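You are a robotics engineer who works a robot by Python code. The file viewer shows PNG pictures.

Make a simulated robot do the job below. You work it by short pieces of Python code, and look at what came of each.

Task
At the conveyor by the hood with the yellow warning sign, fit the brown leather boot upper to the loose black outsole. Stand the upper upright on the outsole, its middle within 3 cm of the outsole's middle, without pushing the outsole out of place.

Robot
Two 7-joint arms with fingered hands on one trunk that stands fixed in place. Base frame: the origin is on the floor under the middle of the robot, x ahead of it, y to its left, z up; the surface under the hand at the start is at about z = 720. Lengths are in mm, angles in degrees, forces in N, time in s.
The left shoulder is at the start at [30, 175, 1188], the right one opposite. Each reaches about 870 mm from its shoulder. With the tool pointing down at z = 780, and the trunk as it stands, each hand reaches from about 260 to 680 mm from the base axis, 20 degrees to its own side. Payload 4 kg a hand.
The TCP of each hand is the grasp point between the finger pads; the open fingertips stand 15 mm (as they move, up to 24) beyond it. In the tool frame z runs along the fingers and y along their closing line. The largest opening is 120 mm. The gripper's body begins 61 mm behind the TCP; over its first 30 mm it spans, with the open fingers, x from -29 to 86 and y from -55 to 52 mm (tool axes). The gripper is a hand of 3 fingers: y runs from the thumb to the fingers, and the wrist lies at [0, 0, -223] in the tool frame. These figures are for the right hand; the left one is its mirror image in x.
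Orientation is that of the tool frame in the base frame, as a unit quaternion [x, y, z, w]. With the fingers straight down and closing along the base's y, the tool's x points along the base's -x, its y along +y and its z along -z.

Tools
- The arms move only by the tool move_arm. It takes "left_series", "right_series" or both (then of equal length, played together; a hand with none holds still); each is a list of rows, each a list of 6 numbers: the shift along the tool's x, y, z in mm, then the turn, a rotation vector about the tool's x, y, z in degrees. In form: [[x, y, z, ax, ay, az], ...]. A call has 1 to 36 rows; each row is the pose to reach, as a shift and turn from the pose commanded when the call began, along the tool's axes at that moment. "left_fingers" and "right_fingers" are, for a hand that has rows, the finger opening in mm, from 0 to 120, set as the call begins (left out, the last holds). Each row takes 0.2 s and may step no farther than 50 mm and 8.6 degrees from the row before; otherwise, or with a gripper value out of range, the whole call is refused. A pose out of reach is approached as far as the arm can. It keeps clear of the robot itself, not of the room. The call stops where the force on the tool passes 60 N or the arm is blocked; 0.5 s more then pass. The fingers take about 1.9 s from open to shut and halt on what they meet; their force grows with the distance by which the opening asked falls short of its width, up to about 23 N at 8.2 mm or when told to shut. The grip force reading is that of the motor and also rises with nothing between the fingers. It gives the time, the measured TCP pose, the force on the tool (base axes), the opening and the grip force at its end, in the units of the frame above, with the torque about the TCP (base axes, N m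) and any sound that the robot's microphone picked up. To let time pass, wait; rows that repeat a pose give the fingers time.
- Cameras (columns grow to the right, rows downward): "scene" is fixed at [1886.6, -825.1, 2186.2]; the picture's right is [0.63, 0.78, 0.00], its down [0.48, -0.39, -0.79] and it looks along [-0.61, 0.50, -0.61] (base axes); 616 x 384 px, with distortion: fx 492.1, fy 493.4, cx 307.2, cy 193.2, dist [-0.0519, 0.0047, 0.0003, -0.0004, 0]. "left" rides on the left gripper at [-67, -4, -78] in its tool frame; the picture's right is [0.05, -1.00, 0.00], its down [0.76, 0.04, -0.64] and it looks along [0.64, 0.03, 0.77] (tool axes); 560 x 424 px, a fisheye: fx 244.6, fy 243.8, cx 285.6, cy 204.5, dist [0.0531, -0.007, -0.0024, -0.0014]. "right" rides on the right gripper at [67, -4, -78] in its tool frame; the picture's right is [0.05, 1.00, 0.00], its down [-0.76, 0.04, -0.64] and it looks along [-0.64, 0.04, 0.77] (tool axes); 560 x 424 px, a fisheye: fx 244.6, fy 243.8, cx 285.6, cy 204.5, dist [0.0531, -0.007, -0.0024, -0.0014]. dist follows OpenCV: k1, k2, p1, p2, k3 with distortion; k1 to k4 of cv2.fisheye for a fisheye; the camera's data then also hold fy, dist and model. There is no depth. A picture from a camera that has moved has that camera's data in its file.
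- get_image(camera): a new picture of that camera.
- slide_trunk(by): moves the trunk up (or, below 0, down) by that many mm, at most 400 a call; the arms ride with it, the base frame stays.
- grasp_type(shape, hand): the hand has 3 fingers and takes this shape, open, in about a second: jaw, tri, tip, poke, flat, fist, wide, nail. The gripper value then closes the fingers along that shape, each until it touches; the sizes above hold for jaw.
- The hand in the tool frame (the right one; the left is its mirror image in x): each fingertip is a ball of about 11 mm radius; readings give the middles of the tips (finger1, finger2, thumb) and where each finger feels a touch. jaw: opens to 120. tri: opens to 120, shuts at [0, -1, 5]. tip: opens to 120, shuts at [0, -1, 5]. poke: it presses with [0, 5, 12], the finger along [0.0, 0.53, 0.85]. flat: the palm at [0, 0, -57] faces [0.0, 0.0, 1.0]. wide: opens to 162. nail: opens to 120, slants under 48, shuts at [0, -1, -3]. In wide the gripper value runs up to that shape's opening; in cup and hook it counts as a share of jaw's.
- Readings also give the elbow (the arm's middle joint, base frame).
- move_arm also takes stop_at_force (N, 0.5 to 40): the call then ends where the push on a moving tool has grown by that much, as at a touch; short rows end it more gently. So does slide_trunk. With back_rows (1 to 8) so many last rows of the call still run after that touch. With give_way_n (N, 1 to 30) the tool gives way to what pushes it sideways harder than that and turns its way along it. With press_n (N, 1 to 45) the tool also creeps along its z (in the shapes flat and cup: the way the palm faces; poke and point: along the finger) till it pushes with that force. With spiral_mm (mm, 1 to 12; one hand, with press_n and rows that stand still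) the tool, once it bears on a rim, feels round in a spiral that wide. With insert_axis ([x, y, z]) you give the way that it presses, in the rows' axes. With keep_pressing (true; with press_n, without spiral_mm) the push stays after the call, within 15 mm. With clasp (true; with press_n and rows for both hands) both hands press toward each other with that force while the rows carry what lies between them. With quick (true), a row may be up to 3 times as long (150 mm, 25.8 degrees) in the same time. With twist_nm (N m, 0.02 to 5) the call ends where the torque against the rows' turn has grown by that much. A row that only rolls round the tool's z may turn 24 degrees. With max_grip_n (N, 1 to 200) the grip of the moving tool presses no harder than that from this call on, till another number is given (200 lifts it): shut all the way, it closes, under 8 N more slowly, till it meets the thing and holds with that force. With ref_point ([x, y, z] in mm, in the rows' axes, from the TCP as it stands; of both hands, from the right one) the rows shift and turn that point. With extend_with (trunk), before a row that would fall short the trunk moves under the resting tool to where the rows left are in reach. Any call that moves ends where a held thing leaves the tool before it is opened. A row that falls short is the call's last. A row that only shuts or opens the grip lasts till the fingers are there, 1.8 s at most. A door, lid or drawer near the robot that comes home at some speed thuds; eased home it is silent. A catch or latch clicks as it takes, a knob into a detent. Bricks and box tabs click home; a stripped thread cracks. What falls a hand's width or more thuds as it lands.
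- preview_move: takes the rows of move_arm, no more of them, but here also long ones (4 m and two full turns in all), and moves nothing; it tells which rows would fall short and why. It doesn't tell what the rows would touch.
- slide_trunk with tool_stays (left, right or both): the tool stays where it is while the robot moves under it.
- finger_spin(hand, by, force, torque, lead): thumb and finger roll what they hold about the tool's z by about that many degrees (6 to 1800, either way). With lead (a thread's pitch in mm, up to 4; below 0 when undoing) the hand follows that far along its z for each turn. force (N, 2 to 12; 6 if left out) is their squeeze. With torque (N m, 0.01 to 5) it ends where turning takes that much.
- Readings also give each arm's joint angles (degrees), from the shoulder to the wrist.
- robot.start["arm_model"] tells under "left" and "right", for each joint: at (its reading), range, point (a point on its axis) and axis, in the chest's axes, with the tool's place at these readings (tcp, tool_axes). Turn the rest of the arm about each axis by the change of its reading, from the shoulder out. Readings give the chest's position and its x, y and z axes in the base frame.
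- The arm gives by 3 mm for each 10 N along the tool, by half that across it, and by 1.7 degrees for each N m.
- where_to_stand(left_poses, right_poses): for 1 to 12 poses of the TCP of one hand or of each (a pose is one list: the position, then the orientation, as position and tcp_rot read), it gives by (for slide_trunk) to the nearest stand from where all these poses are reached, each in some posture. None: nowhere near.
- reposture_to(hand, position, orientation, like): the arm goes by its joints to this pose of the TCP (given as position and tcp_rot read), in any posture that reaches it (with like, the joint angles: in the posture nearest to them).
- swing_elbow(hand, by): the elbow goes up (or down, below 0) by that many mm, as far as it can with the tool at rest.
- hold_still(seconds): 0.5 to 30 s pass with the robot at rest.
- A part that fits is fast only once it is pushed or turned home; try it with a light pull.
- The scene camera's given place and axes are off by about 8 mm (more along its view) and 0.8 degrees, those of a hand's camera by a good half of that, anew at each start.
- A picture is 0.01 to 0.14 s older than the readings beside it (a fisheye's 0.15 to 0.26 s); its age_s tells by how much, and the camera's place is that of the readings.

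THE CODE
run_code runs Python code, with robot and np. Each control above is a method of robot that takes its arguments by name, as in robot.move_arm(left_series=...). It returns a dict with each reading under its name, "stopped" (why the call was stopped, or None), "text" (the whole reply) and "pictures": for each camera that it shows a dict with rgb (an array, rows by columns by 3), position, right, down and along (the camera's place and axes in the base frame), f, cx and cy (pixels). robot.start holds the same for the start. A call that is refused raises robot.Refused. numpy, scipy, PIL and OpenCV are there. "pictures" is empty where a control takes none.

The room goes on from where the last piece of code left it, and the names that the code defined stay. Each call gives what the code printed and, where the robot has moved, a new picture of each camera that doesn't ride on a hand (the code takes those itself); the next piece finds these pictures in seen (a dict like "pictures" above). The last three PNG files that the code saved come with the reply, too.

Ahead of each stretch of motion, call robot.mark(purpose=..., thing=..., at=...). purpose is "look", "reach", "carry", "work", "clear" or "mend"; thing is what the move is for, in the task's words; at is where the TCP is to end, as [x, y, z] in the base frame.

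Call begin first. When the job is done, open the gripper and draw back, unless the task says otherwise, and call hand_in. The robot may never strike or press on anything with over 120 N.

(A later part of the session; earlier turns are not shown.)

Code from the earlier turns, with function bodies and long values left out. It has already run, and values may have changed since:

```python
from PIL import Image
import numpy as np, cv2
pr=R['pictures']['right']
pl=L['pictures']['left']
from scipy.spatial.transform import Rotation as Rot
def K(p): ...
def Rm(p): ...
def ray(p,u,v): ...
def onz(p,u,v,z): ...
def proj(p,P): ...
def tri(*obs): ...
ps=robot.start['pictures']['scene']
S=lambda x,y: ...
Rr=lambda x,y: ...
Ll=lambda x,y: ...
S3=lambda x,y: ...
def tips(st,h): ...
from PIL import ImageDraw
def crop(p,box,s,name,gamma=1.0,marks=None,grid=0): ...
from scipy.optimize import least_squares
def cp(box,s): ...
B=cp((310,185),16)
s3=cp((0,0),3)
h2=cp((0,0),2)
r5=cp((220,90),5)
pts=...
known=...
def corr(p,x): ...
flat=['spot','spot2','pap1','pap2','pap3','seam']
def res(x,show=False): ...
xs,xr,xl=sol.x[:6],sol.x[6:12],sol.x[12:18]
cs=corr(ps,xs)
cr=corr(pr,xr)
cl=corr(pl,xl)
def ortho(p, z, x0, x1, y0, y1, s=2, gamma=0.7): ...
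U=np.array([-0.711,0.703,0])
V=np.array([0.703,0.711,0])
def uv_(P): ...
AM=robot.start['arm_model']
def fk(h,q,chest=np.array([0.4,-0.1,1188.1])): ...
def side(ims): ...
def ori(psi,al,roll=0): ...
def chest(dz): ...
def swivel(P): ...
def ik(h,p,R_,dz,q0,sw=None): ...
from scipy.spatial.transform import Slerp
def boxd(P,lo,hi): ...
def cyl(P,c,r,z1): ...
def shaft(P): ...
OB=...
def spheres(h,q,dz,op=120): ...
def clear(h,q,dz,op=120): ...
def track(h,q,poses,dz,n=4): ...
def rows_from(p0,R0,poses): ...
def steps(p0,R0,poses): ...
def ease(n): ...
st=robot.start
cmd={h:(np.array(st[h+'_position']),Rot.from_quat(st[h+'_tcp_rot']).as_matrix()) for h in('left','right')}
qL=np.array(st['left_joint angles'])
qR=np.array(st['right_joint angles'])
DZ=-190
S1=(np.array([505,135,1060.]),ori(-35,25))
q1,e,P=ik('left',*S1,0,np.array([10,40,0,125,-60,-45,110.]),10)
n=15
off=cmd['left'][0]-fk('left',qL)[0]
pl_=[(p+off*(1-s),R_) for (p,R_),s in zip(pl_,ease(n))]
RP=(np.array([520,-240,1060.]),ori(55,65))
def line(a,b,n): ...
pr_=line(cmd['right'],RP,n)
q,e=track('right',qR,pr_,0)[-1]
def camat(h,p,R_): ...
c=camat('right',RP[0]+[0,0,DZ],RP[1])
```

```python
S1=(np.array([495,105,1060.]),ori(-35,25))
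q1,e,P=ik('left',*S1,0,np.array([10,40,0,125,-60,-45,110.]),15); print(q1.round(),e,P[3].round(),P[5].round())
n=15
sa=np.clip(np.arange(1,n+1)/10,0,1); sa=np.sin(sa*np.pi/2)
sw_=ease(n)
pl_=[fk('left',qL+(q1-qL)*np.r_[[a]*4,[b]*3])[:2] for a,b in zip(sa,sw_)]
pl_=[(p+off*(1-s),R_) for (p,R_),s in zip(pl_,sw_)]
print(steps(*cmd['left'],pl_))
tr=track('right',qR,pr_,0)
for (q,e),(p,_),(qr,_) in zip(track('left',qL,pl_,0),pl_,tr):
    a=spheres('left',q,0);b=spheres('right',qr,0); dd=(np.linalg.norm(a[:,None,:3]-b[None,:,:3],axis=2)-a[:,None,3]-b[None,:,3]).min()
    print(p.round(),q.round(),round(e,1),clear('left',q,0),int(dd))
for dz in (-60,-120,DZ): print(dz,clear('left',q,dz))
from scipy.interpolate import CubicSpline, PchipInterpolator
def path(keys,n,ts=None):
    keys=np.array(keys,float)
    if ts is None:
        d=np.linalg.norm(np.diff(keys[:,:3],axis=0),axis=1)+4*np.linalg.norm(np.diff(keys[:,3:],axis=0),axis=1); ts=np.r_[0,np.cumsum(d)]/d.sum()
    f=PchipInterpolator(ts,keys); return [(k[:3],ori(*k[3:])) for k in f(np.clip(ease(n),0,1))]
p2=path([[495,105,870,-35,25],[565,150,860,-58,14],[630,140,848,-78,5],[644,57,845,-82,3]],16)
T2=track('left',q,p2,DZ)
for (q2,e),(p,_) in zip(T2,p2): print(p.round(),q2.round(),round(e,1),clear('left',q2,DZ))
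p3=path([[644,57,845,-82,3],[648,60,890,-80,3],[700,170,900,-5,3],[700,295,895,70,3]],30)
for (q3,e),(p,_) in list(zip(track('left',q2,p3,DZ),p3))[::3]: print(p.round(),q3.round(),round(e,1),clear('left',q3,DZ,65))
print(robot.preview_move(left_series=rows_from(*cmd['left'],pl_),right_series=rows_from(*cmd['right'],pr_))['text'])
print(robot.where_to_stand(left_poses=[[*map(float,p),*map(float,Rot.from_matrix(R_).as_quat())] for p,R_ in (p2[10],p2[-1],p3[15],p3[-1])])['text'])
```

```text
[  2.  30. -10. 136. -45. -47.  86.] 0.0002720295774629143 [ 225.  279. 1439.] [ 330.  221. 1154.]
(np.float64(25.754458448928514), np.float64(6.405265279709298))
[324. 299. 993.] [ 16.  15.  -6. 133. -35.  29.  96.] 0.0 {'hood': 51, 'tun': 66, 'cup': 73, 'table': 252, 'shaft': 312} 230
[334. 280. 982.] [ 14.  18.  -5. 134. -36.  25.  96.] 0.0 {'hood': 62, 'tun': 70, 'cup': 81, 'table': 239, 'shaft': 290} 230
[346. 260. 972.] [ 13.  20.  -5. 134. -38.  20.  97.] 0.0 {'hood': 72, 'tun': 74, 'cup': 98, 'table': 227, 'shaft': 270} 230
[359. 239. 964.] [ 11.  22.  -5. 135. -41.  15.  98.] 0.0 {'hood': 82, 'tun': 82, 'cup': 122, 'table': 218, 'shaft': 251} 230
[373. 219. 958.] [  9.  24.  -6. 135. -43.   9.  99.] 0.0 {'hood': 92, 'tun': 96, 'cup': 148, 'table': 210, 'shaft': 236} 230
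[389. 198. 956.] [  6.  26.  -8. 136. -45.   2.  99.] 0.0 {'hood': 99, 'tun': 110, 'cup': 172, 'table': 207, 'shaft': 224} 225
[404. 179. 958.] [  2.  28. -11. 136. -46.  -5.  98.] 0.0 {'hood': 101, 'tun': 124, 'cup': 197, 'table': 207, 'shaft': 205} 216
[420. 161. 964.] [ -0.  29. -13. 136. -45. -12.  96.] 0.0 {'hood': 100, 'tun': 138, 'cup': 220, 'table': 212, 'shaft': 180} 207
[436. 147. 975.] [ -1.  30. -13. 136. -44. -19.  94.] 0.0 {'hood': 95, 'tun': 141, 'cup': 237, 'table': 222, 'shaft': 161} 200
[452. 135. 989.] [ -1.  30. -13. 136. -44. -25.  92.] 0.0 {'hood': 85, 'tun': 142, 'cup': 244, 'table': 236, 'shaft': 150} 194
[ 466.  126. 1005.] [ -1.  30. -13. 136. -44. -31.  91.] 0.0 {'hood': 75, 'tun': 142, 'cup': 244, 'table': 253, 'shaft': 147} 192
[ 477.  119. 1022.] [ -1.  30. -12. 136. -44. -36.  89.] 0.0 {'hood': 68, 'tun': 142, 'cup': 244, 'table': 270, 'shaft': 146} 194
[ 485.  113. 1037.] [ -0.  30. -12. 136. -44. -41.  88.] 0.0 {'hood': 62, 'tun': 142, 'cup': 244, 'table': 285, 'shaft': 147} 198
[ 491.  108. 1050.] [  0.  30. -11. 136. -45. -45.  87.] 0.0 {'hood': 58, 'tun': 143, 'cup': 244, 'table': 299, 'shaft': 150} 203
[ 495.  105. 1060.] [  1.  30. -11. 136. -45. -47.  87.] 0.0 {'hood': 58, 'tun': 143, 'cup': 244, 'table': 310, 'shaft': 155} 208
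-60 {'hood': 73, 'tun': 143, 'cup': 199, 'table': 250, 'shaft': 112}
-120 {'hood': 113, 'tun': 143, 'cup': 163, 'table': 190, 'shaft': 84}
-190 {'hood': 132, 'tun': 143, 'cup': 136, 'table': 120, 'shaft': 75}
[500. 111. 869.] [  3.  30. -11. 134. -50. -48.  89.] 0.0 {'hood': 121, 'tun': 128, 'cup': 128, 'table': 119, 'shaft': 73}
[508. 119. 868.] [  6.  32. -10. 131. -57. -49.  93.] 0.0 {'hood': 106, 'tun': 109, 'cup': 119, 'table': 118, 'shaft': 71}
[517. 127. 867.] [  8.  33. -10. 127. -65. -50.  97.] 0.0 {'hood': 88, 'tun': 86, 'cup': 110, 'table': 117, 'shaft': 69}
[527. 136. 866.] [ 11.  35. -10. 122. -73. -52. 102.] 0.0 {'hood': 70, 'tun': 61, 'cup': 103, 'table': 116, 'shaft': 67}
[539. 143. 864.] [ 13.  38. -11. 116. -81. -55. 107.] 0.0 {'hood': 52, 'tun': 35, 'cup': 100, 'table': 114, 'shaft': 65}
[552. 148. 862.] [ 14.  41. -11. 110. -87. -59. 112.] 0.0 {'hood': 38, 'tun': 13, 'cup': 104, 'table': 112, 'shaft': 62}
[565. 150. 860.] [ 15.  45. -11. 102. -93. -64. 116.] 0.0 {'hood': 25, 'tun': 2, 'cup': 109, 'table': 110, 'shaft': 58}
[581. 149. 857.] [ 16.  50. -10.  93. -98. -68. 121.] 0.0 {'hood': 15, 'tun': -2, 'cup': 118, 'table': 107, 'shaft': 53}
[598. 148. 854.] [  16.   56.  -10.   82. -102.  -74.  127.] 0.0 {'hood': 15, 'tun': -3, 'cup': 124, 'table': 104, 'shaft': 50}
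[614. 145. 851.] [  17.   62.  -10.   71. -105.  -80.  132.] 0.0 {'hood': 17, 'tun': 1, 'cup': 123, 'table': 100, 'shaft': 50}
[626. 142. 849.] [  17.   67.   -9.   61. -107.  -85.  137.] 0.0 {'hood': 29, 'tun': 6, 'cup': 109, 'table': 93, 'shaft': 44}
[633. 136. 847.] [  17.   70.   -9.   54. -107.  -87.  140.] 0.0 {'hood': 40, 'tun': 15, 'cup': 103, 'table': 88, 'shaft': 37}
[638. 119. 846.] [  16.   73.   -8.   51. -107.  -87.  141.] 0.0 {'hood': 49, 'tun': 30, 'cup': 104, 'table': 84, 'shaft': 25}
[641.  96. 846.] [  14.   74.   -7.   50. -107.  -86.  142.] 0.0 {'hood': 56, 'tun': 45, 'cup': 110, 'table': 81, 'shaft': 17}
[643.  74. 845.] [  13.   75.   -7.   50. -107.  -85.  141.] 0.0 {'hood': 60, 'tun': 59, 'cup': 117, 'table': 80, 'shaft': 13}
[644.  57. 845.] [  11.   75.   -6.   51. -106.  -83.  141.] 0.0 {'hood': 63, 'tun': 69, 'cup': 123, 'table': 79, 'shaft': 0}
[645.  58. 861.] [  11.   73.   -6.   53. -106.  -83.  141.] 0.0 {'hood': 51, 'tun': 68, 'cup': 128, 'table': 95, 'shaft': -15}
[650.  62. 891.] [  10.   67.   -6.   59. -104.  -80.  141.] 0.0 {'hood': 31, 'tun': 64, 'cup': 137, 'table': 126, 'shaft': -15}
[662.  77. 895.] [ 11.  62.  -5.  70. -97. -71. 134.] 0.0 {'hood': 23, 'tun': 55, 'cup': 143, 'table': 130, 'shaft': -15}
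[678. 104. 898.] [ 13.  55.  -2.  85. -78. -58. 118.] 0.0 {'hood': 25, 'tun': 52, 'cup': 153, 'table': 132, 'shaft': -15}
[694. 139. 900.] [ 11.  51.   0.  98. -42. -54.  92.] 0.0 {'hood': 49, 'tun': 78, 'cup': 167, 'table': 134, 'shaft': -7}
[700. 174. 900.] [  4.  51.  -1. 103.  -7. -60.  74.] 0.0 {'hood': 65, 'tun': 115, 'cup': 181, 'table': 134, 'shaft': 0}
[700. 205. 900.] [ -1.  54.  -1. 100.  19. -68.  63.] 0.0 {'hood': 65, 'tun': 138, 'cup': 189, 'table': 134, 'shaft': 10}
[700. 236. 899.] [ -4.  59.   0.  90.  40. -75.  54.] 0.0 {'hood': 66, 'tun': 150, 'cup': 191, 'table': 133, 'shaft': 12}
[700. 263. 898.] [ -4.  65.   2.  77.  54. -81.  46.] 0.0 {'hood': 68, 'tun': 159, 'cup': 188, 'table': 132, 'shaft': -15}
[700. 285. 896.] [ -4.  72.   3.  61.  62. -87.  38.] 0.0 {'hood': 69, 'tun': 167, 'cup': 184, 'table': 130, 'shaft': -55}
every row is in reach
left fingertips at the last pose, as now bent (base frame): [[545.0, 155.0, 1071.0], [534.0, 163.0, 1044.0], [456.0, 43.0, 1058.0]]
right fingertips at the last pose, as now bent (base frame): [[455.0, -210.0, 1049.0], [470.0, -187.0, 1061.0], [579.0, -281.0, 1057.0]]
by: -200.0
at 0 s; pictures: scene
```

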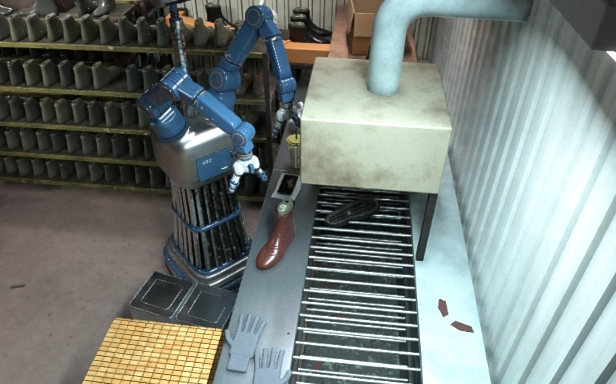

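```python
DZ=-220
zz=1005.6+(1085-1005.6)*(0.3*sw_+0.7*sw_**2)
plA=[(np.array([p[0],p[1],z]),R_) for (p,R_),z in zip(pl_,zz)]
RP=(np.array([520,-240,1105.]),ori(55,65)); pr_=line(cmd['right'],RP,n)
tr=track('right',qR,pr_,0); ok=True
for (q,e),(p,_),(qr,er) in zip(track('left',qL,plA,0),plA,tr):
    c=clear('left',q,0); print(p.round(),q.round(),round(e,1),c['hood'],c['tun'],c['cup'],round(er,1)); ok&=min(c.values())>35
print(qr.round(),steps(*cmd['left'],plA),clear('left',q,DZ),clear('right',qr,DZ))
pv=robot.preview_move(left_series=rows_from(*cmd['left'],plA),right_series=rows_from(*cmd['right'],pr_))['text']; print(pv)
def show(r,hs=('left',)):
    print('stopped',r['stopped'],'t',r.get('clock'),'chest',r.get('chest position'))
    for h in hs:
        print(h,{k[len(h)+1:]:v for k,v in r.items() if k.startswith(h+'_')})
    for k in r:
        if not k.startswith(('left_','right_')) and k not in('stopped','text','clock','chest position','chest axes','pictures'): print(k,r[k])
if ok and q[5]<-30 and pv.startswith('every'):
    robot.mark(purpose='reach',thing='brown leather boot upper',at=[495,105,1085])
    r=robot.move_arm(left_series=rows_from(*cmd['left'],plA),right_series=rows_from(*cmd['right'],pr_))
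    cmd['left']=plA[-1]; cmd['right']=pr_[-1]; show(r,('left','right'))
```

```text
[ 324.  299. 1007.] [ 15.  13.  -5. 133. -33.  31.  94.] 0.0 51 66 84 0.0
[ 334.  280. 1008.] [ 14.  13.  -3. 133. -33.  30.  93.] 0.0 61 70 98 0.0
[ 346.  260. 1010.] [ 14.  14.  -1. 134. -32.  28.  92.] 0.0 64 74 118 0.0
[ 359.  239. 1013.] [ 13.  14.   1. 134. -31.  24.  90.] 0.0 67 82 141 0.0
[ 373.  219. 1017.] [ 13.  14.   3. 135. -30.  20.  88.] 0.0 70 96 167 0.0
[ 389.  198. 1022.] [ 14.  15.   5. 135. -29.  16.  85.] 0.0 71 110 195 0.0
[ 404.  179. 1028.] [ 15.  16.   8. 136. -28.  10.  83.] 0.0 73 124 223 0.0
[ 420.  161. 1035.] [ 17.  16.  12. 136. -28.   5.  80.] 0.0 73 138 247 0.0
[ 436.  147. 1042.] [ 21.  18.  16. 136. -28.  -2.  79.] 0.0 72 141 270 0.0
[ 452.  135. 1050.] [ 23.  19.  19. 137. -30.  -8.  78.] 0.0 67 142 285 0.0
[ 466.  126. 1058.] [ 25.  21.  20. 137. -32. -15.  77.] 0.0 63 142 287 0.0
[ 477.  119. 1066.] [ 26.  23.  21. 137. -34. -21.  77.] 0.0 60 142 280 0.0
[ 485.  113. 1074.] [ 27.  24.  21. 137. -36. -27.  76.] 0.0 59 142 273 0.0
[ 491.  108. 1080.] [ 28.  25.  22. 137. -37. -31.  75.] 0.0 58 141 268 0.0
[ 495.  105. 1085.] [ 28.  26.  22. 137. -38. -34.  74.] 0.0 58 140 264 0.0
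[  35.   26.   30.   98.  -14.   46. -148.] (np.float64(25.90841235339667), np.float64(6.405265279709298)) {'hood': 126, 'tun': 140, 'cup': 123, 'table': 115, 'shaft': 75} {'hood': 386, 'tun': 564, 'cup': 537, 'table': 208, 'shaft': 242}
every row is in reach
left fingertips at the last pose, as now bent (base frame): [[545.0, 155.0, 1096.0], [534.0, 163.0, 1069.0], [456.0, 43.0, 1083.0]]
right fingertips at the last pose, as now bent (base frame): [[455.0, -210.0, 1094.0], [470.0, -187.0, 1106.0], [579.0, -281.0, 1102.0]]
stopped None t 3.5 chest [0.4, -0.0, 1188.6]
left {'position': [493.5, 106.3, 1085.3], 'tcp_rot': [0.253, 0.804, -0.166, 0.512], 'contact_force': [0.4, -0.8, 0.0], 'torque': [0.0, 0.02, 0.0], 'opening': 120.2, 'finger_force': 0.0, 'shape': 'jaw', 'fingertips': [[-14.8, 71.0, 5.2], [14.7, 70.8, 5.0], [-0.3, -71.8, 2.9]], 'joint angles': [28.8, 26.3, 22.3, 137.0, -38.4, -34.3, 74.7], 'elbow': [193.3, 342.4, 1431.0]}
right {'position': [519.1, -239.5, 1106.2], 'tcp_rot': [-0.45, 0.866, 0.1, 0.192], 'contact_force': [-0.3, -0.4, -0.2], 'torque': [-0.05, 0.0, 0.02], 'opening': 120.0, 'finger_force': 0.2, 'shape': 'jaw', 'fingertips': [[15.2, 69.8, 5.0], [-15.4, 70.3, 5.2], [0.6, -71.3, 2.9]], 'joint angles': [35.0, 25.9, 30.2, 98.3, -13.8, 45.7, -147.8], 'elbow': [183.1, -351.8, 1427.8]}
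left joints allow a turn about the tool's z of [340.0, -250.0]
right joints allow a turn about the tool's z of [360.0, -60.0]
trunk travel left (down, up) [-250.0, 290.0]
at 4 s; pictures: scene
```

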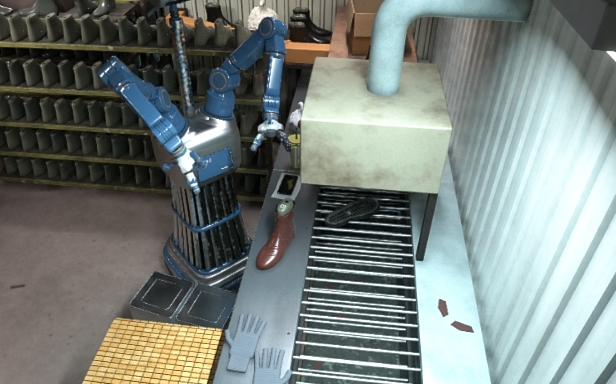

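```python
def snap(h):
    g=robot.get_image(camera=h); p=g['pictures'][h]
    return p
raw={}
raw['l1']=snap('left'); raw['r1']=snap('right')
l1=corr(raw['l1'],xl); r1=corr(raw['r1'],xr)
def W(u,v,z): return U*u+V*v+np.array([0,0,z])
def edges(a,b,n=25): return np.linspace(a,b,n)
hood=np.vstack([edges(W(-490,568,1070),W(20,568,1070)),edges(W(-490,568,1070),W(-490,1065,1070)),edges(W(-490,568,1070),W(-490,568,1340)),edges(W(-34,584,720),W(-34,584,1070))])
crop(l1,(0,0,560,424),2,'a.png',0.8,proj(l1,hood)); crop(r1,(0,0,560,424),2,'b.png',0.8,proj(r1,hood))
```

```text
at 4 s; pictures: a.png, b.png
```

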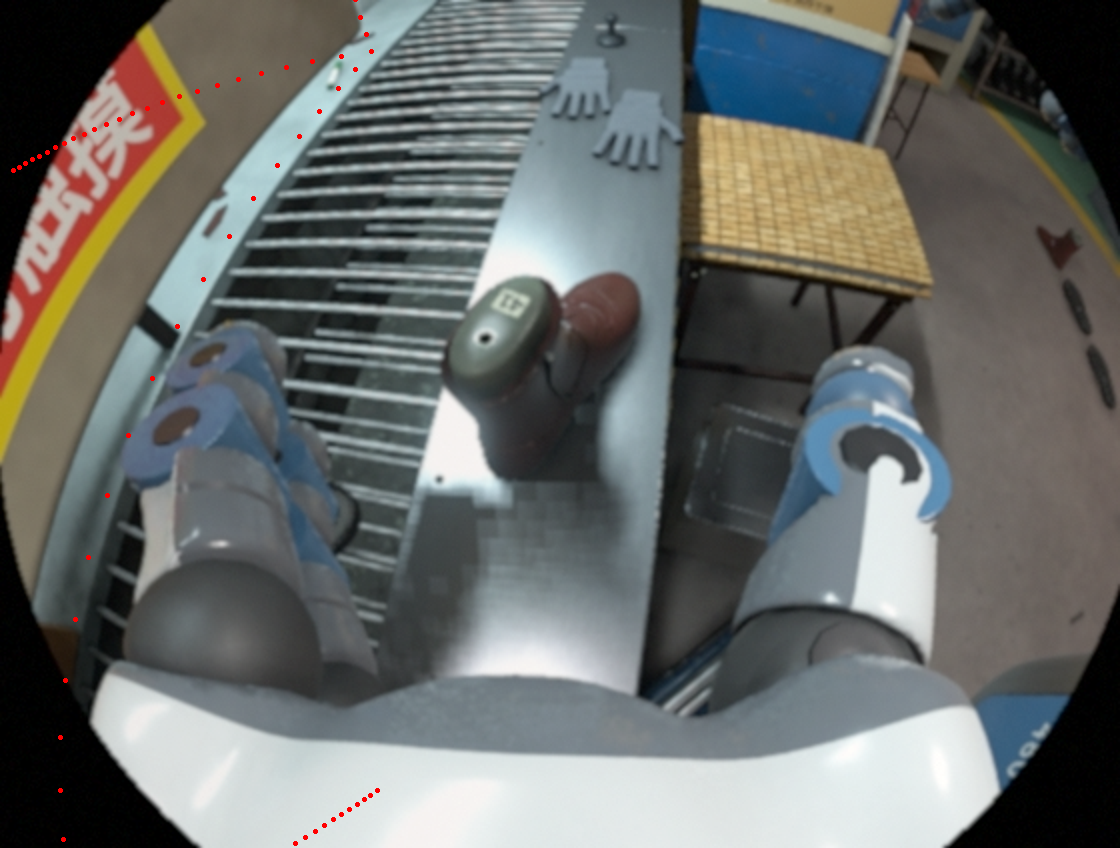

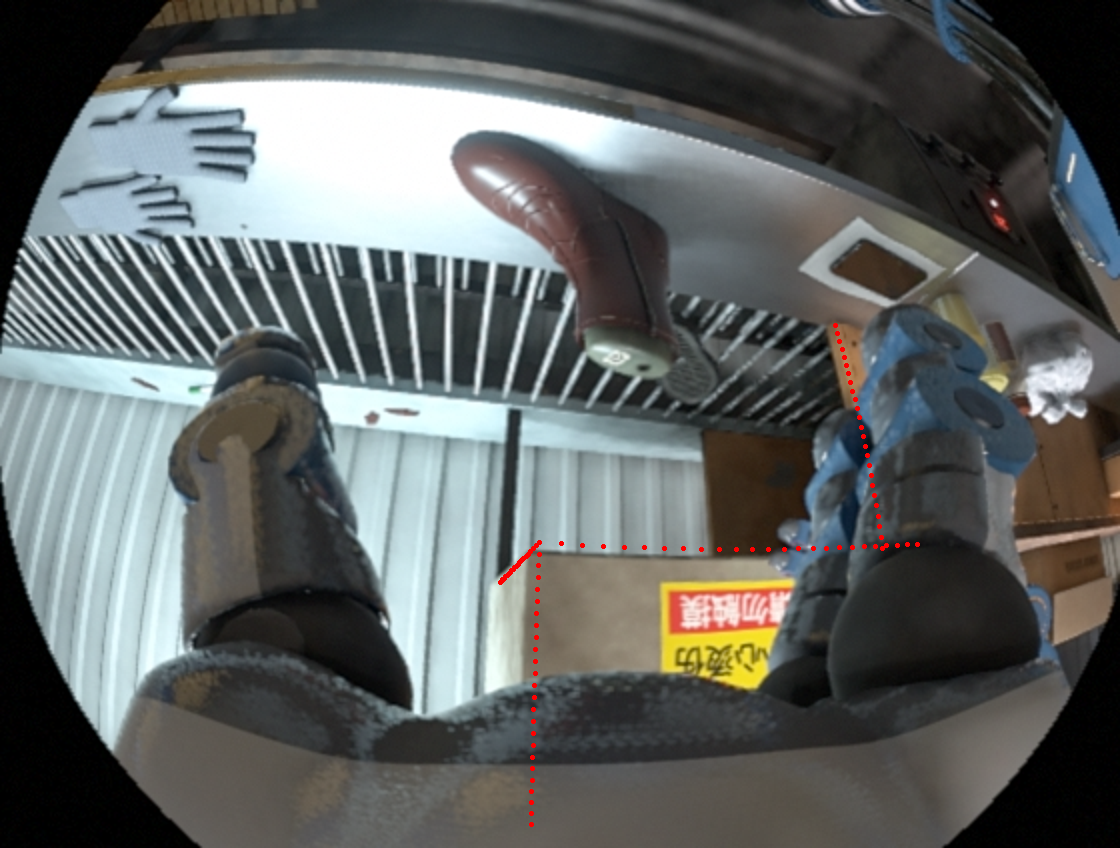

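```python
print('480',tri((cs,*s3(620,487)),(cl,*h2(1050,450))))
print('panel corner',tri((cs,*s3(590,478)),(cl,*h2(1102,473))))
print('panel bottom R',tri((cs,*s3(600,545)),(cl,*h2(1012,370))))
P=tri((cs,*s3(905,548)),(r1,*h2(527,551)),(l1,*h2(355,36))); print('hood corner',P,uv_(P[0]))
print('hole',tri((cs,*pts['hole']['s']),(cr,*pts['hole']['r']),(l1,*h2(484,338)),(r1,*h2(641,367))))
print('spot',tri((cs,*pts['spot']['s']),(cr,*pts['spot']['r']),(l1,*h2(439,479))))
for x in (150,180,210):
    o,d=ray(r1,*h2(1048,190)); P=o+d*(x-o[0])/d[0]; print(P.round(),uv_(P))
side([ortho(c,742,620,800,200,560,2.5,0.55) for c in (cs,)]).save('a.png')
side([ortho(c,742,620,800,200,560,2.5,0.55) for c in (r1,)]).save('b.png')
side([ortho(c,742,620,800,200,560,2.5,0.55) for c in (l1,)]).save('c.png')
```

```text
480 (array([175.5, -37.4, 902.9]), [3.6, 3.6])
panel corner (array([174.4, -81.7, 935.6]), [1.3, 1.3])
panel bottom R (array([170.8, -81.1, 805. ]), [1.6, 1.6])
hood corner (array([ 757.8,   59.6, 1080.2]), [4.5, 4.5, 3.9]) [-497.  575. 1080.]
hole (array([639.1,  74.5, 906.5]), [4.9, 2.2, 5.6, 5.8])
spot (array([652.8, 164.8, 721.5]), [2.9, 3.6, 6.2])
[150. 133. 774.] [-13. 200. 774.]
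[180.  91. 809.] [-64. 191. 809.]
[210.  48. 844.] [-115.  182.  844.]
at 4 s; pictures: a.png, b.png, c.png
```

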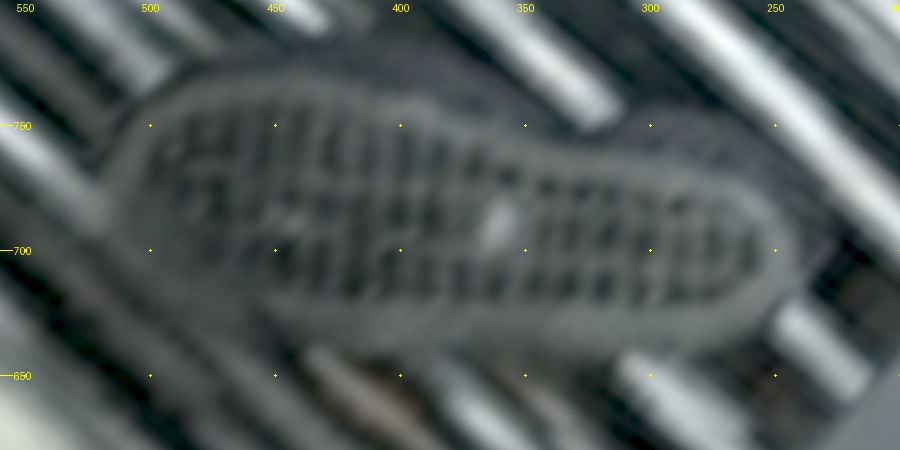

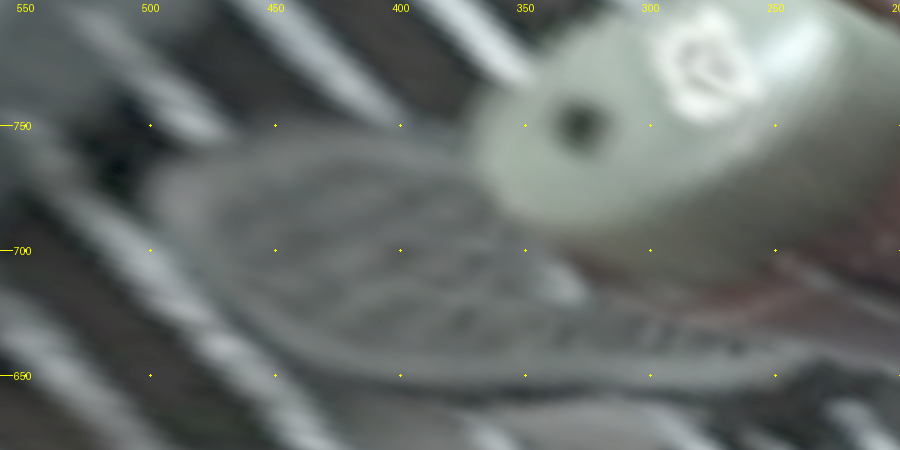

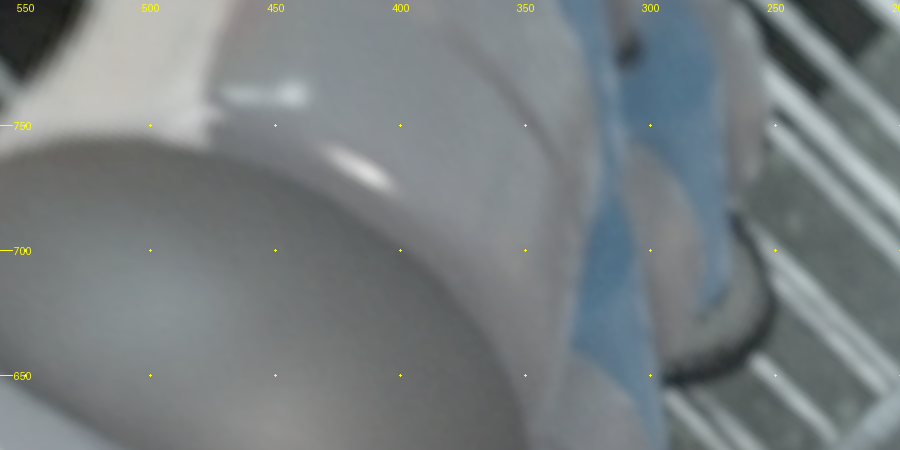

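```python
robot.mark(purpose='reach',thing='brown leather boot upper',at=[495,105,865])
r=robot.slide_trunk(by=DZ); show(r,('left','right'))
for h in cmd: cmd[h]=(cmd[h][0]+[0,0,DZ],cmd[h][1])
raw['l2']=snap('left'); raw['r2']=snap('right')
crop(raw['l2'],(0,0,560,424),2,'a.png',0.7); crop(raw['r2'],(0,0,560,424),2,'b.png',0.7)
```

```text
stopped None t 6.8 chest [0.5, 0.6, 968.5]
left {'position': [494.3, 104.9, 867.0], 'tcp_rot': [0.253, 0.804, -0.166, 0.512], 'contact_force': [-0.1, -0.6, 0.5], 'torque': [0.0, -0.03, 0.0], 'opening': 120.2, 'finger_force': 0.1, 'shape': 'jaw', 'fingertips': [[-14.8, 71.0, 5.2], [14.7, 70.8, 5.0], [-0.3, -71.8, 2.9]], 'joint angles': [28.7, 26.3, 22.2, 136.9, -38.3, -34.3, 74.8], 'elbow': [195.2, 341.0, 1210.6]}
right {'position': [519.3, -240.9, 886.5], 'tcp_rot': [-0.449, 0.867, 0.1, 0.191], 'contact_force': [-0.5, -0.6, 0.0], 'torque': [-0.02, 0.02, 0.03], 'opening': 120.0, 'finger_force': 0.1, 'shape': 'jaw', 'fingertips': [[15.2, 69.8, 5.0], [-15.4, 70.3, 5.2], [0.6, -71.3, 2.9]], 'joint angles': [34.9, 26.0, 30.1, 98.2, -13.8, 45.7, -147.7], 'elbow': [180.6, -352.8, 1208.8]}
trunk travel left (down, up) [-30.0, 510.0]
at 7 s; pictures: scene, a.png, b.png
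```

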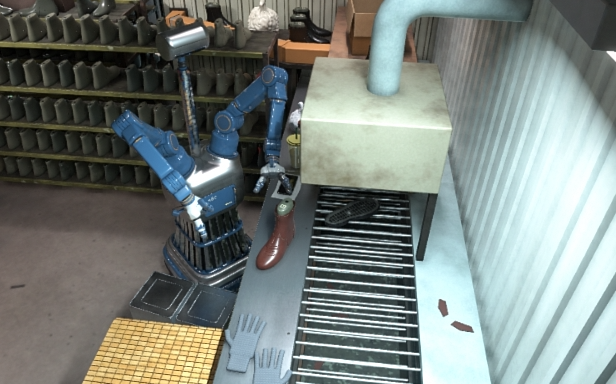

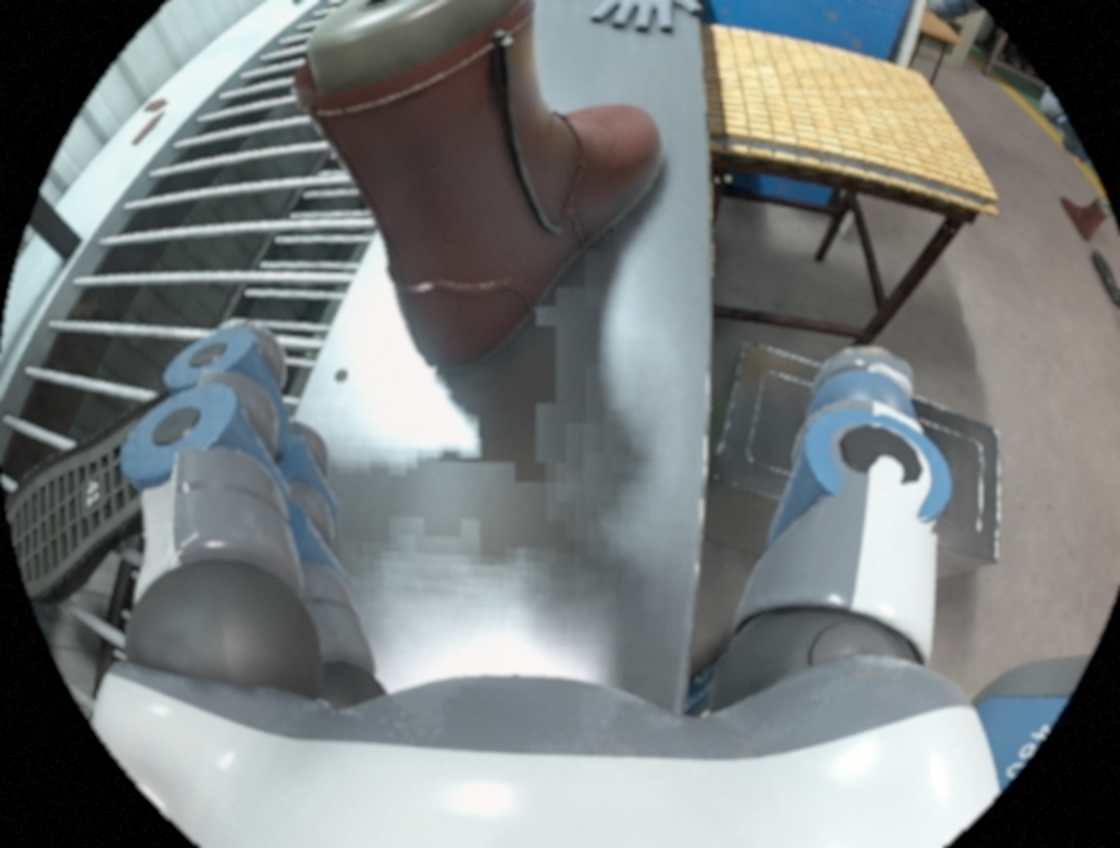

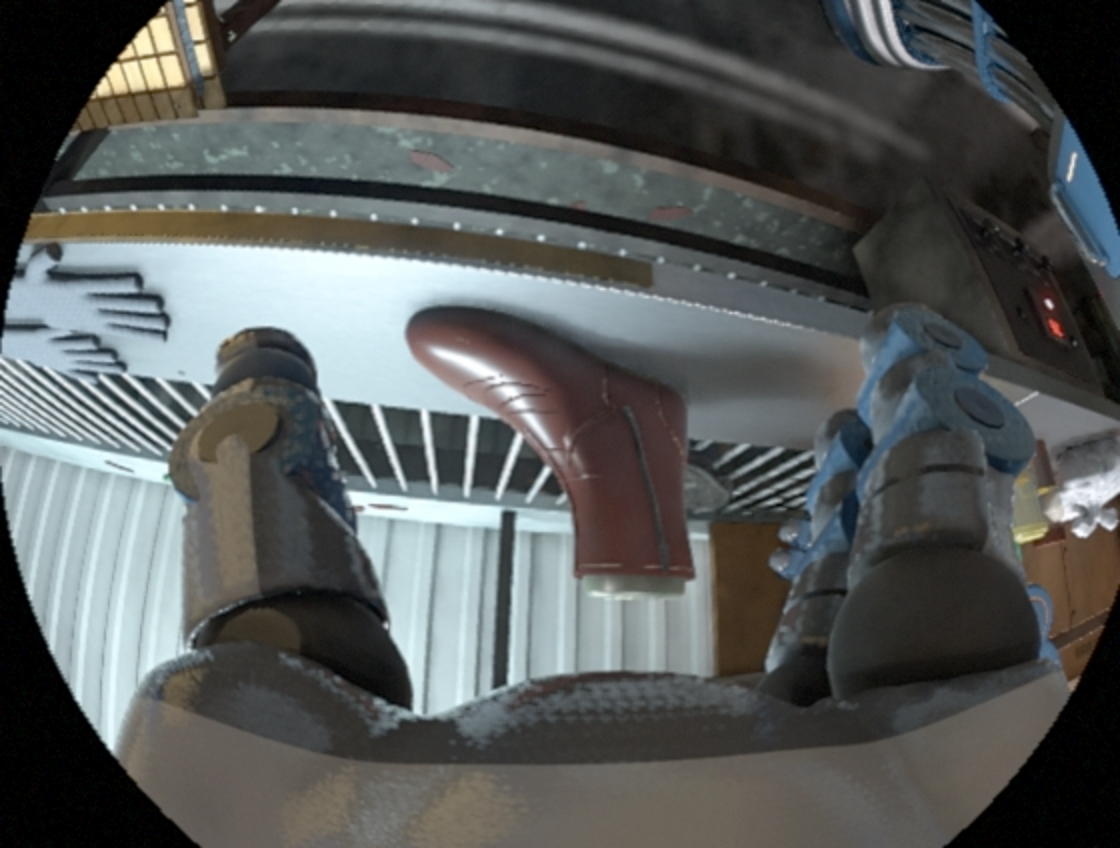

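```python
raw['s']=ps; raw['r0']=pr; raw['l0']=pl
P2={n:{({'s':'s','r':'r0','l':'l0'}[c]):uv for c,uv in d.items()} for n,d in pts.items()}
def add(n,**k):
    P2.setdefault(n,{}).update({c:h2(*v) for c,v in k.items()})
add('hole',l1=(484,338),r1=(641,367)); add('label',l1=(511,303),r1=(617,357)); add('spot',l1=(439,479),l2=(341,375))
add('spot2',l1=(540,143),r1=(243,226),r2=(181,372)); add('scrap1',l2=(146,127),r1=(402,412),r2=(388,508)); add('scrap2',l2=(155,105),r1=(372,417))
add('zip',l2=(502,38)); P2['zip']['r0']=r5(803,416)
add('slabel',l2=(91,491)); P2['slabel']['s']=B(622,445)
add('pap1',r1=(860,217)); add('pap2',r1=(798,268)); add('pap3',r1=(948,268)); add('seam',r1=(977,252)); add('mat',l1=(932,295),l2=(997,211))
add('hoodc',r1=(527,551)); P2['hoodc']['s']=s3(905,548)
def BA():
    global xs,xr,xl,CAM,XP
    names=list(P2); vs=[k for k in raw if k!='s']
    base={'s':xs,'r':xr,'l':xl}
    X0=np.array([tri(*[(corr(raw[c],base[c[0]]),*uv) for c,uv in P2[n].items()])[0] for n in names])
    nv=len(vs)
    def cams(x):
        b={'s':x[:6],'r':x[6:12],'l':x[12:18]}; c={'s':corr(ps,b['s'])}
        for i,k in enumerate(vs): c[k]=corr(raw[k],b[k[0]]+x[19+6*i:25+6*i])
        return c
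    def res(x,sh=False):
        c=cams(x); X=x[19+6*nv:].reshape(-1,3)
        r=list(x[0:3]/np.array([6,6,10]))+list(x[3:6]/0.6)
        for i in (1,2): r+=list(x[6*i:6*i+3]/3)+list(x[6*i+3:6*i+6]/0.35)
        r+=list((x[19:19+6*nv].reshape(-1,6)/[1,1,1,.15,.15,.15]).ravel())
        for n,P in zip(names,X):
            es={}
            for k,uv in P2[n].items():
                e=proj(c[k],P)[0]-uv; r+=list(e/0.6); es[k]=round(float(np.linalg.norm(e)),1)
            if sh: print(n,P.round(1),es)
            if n in flat: r.append((P[2]-x[18])/1.5)
        for P,uv in known: r+=list((proj(c['s'],P)[0]-uv)/0.7)
        return np.array(r)
    s=least_squares(res,np.r_[xs,xr,xl,720,np.zeros(6*nv),X0.ravel()],loss='soft_l1',max_nfev=25)
    res(s.x,True); print(s.x[:18].reshape(3,6).round(2),s.x[18]); print(s.x[19:19+6*nv].reshape(-1,6).round(2))
    xs,xr,xl=s.x[:6],s.x[6:12],s.x[12:18]; CAM=cams(s.x); XP=dict(zip(names,s.x[19+6*nv:].reshape(-1,3)))
BA()
zs=XP['slabel'][2]
side([ortho(CAM[c],zs,620,800,200,560,2.5,0.55) for c in ('s',)]).save('a.png')
side([ortho(CAM[c],zs,620,800,200,560,2.5,0.55) for c in ('l2',)]).save('b.png')
side([ortho(CAM[c],zs,620,800,200,560,2.5,0.55) for c in ('r0',)]).save('c.png')
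```

```text
hole [641.6  72.6 909. ] {'s': 0.6, 'r0': 0.8, 'l1': 0.5, 'r1': 0.7}
label [655.1  42.3 910. ] {'s': 0.3, 'r0': 0.4, 'l1': 0.2, 'r1': 0.5}
spot [657.1 161.9 721.4] {'s': 0.3, 'r0': 1.0, 'l1': 0.2, 'l2': 0.5}
spot2 [1044.5 -228.1  721.3] {'s': 0.2, 'r0': 0.2, 'l1': 0.3, 'r1': 0.2, 'r2': 0.3}
pap1 [381.1 165.3 722.3] {'s': 0.5, 'l0': 0.2, 'r1': 0.5}
pap2 [472.9 234.6 721.3] {'s': 0.6, 'r0': 0.1, 'r1': 0.5}
pap3 [256.9 317.7 722.3] {'s': 0.4, 'l0': 0.2, 'r1': 0.6}
seam [209.1 303.5 720.8] {'s': 0.2, 'l0': 0.2, 'r1': 0.5}
scrap1 [1312.6  289.5  722. ] {'s': 0.2, 'r0': 0.3, 'l2': 0.2, 'r1': 0.2, 'r2': 0.4}
scrap2 [1413.7  277.4  719.2] {'s': 0.3, 'r0': 0.2, 'l2': 0.3, 'r1': 0.2}
mat [ 483.5 -671.8  586.1] {'s': 0.2, 'r0': 0.5, 'l1': 0.7, 'l2': 0.2}
straw [244.  427.  874.4] {'s': 0.0, 'l0': 0.0}
zip [615.6  41.4 889.8] {'l2': 0.4, 'r0': 0.8}
slabel [702.9 371.  730.9] {'l2': 0.1, 's': 0.3}
hoodc [ 759.2   56.5 1083.7] {'r1': 0.1, 's': 0.1}
[[  0.94   3.18 -12.94  -0.82  -0.15  -0.38]
 [ -1.24   2.9    4.55  -0.33  -0.08  -0.12]
 [  2.47  -0.41   0.66   0.16   0.5   -0.05]] 721.5606873323724
[[ 1.08  0.31  0.3  -0.03  0.03  0.  ]
 [ 0.1   0.15  0.3  -0.08  0.01 -0.02]
 [-0.2  -0.72 -0.42  0.15  0.06  0.02]
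 [ 0.1   0.2   0.05 -0.    0.06 -0.05]
 [-0.34 -0.11 -0.06  0.03 -0.1   0.05]
 [-0.34  0.25  0.18 -0.05 -0.04 -0.03]]
at 7 s; pictures: a.png, b.png, c.png
```

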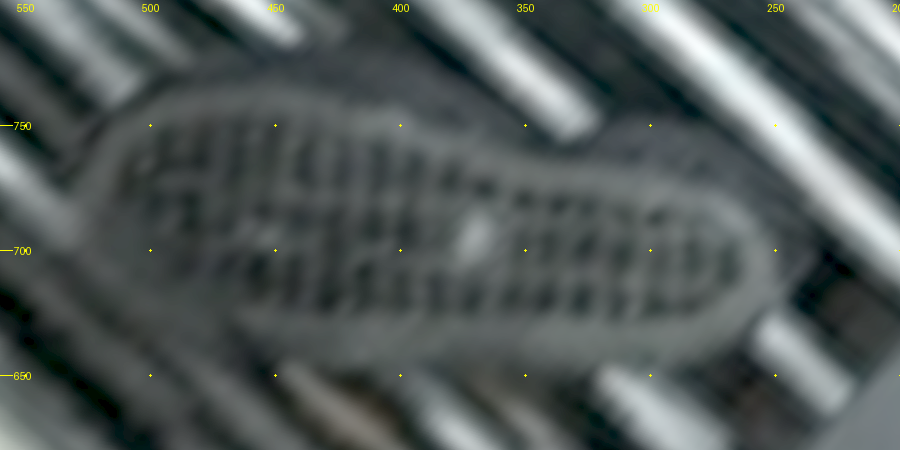

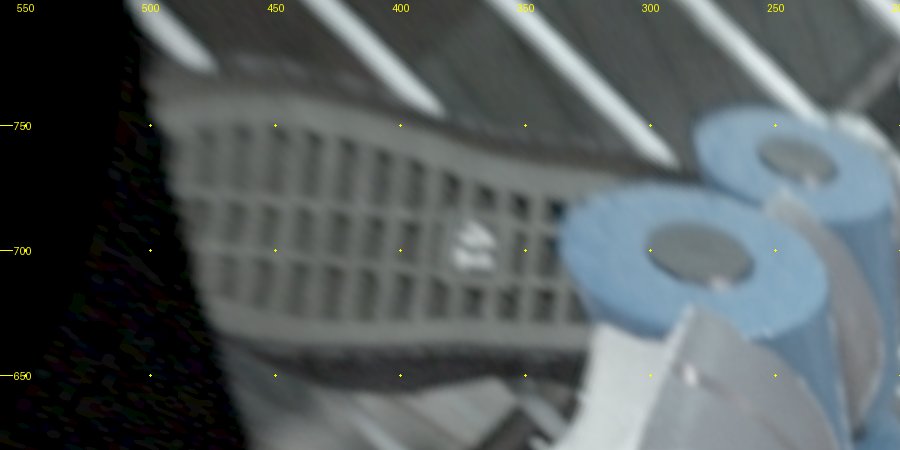

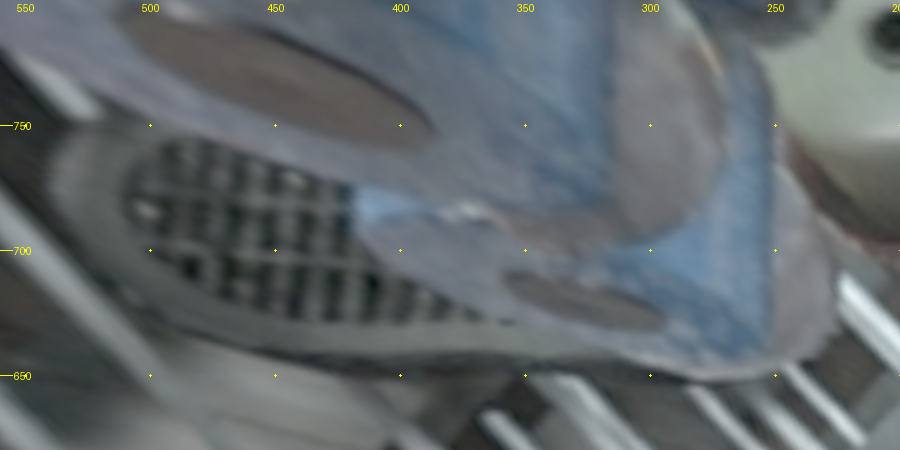

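```python
hb=np.radians(-66); eb=np.array([np.cos(hb),np.sin(hb),0]); nb=np.array([-eb[1],eb[0],0]); c0=np.array([649,56,0.])
def plane_view(c,s0,s1,z0,z1,off=0,sc=3,gamma=0.6):
    ss=np.arange(s0,s1,1/sc); zz=np.arange(z1,z0,-1/sc); S_,Z=np.meshgrid(ss,zz)
    P=c0+S_.ravel()[:,None]*eb+off*nb+Z.ravel()[:,None]*np.array([0,0,1.]); uv=proj(c,P).astype(np.float32)
    a=cv2.remap(c['rgb'],uv[:,0].reshape(Z.shape),uv[:,1].reshape(Z.shape),cv2.INTER_CUBIC)
    im=Image.fromarray((255*(a/255.)**gamma).astype(np.uint8)); d=ImageDraw.Draw(im)
    for z in range(720,int(z1),20):
        d.text((2,(z1-z)*sc-5),str(z),fill='yellow')
        for s in range(-60,int(s1),20):
            u,v=(s-s0)*sc,(z1-z)*sc; d.ellipse((u-1,v-1,u+1,v+1),fill='yellow')
    for s in range(-60,int(s1),20): d.text(((s-s0)*sc-8,2),str(s),fill='yellow')
    return im
plane_view(CAM['r2'],-90,240,700,930,sc=4).save('a.png')
def ell(z,a,b,s=0):
    t=np.linspace(0,2*np.pi,48); return c0+np.outer(a*np.cos(t)+s,eb)+np.outer(b*np.sin(t),nb)+[0,0,z]
E=np.vstack([ell(892,54,33),ell(840,50,31)])
crop(CAM['l2'],(120,0,360,200),5,'b.png',0.6,proj(CAM['l2'],E))
crop(CAM['l1'],(200,120,340,250),7,'c.png',0.6,proj(CAM['l1'],E))
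```

```text
at 7 s; pictures: a.png, b.png, c.png
```

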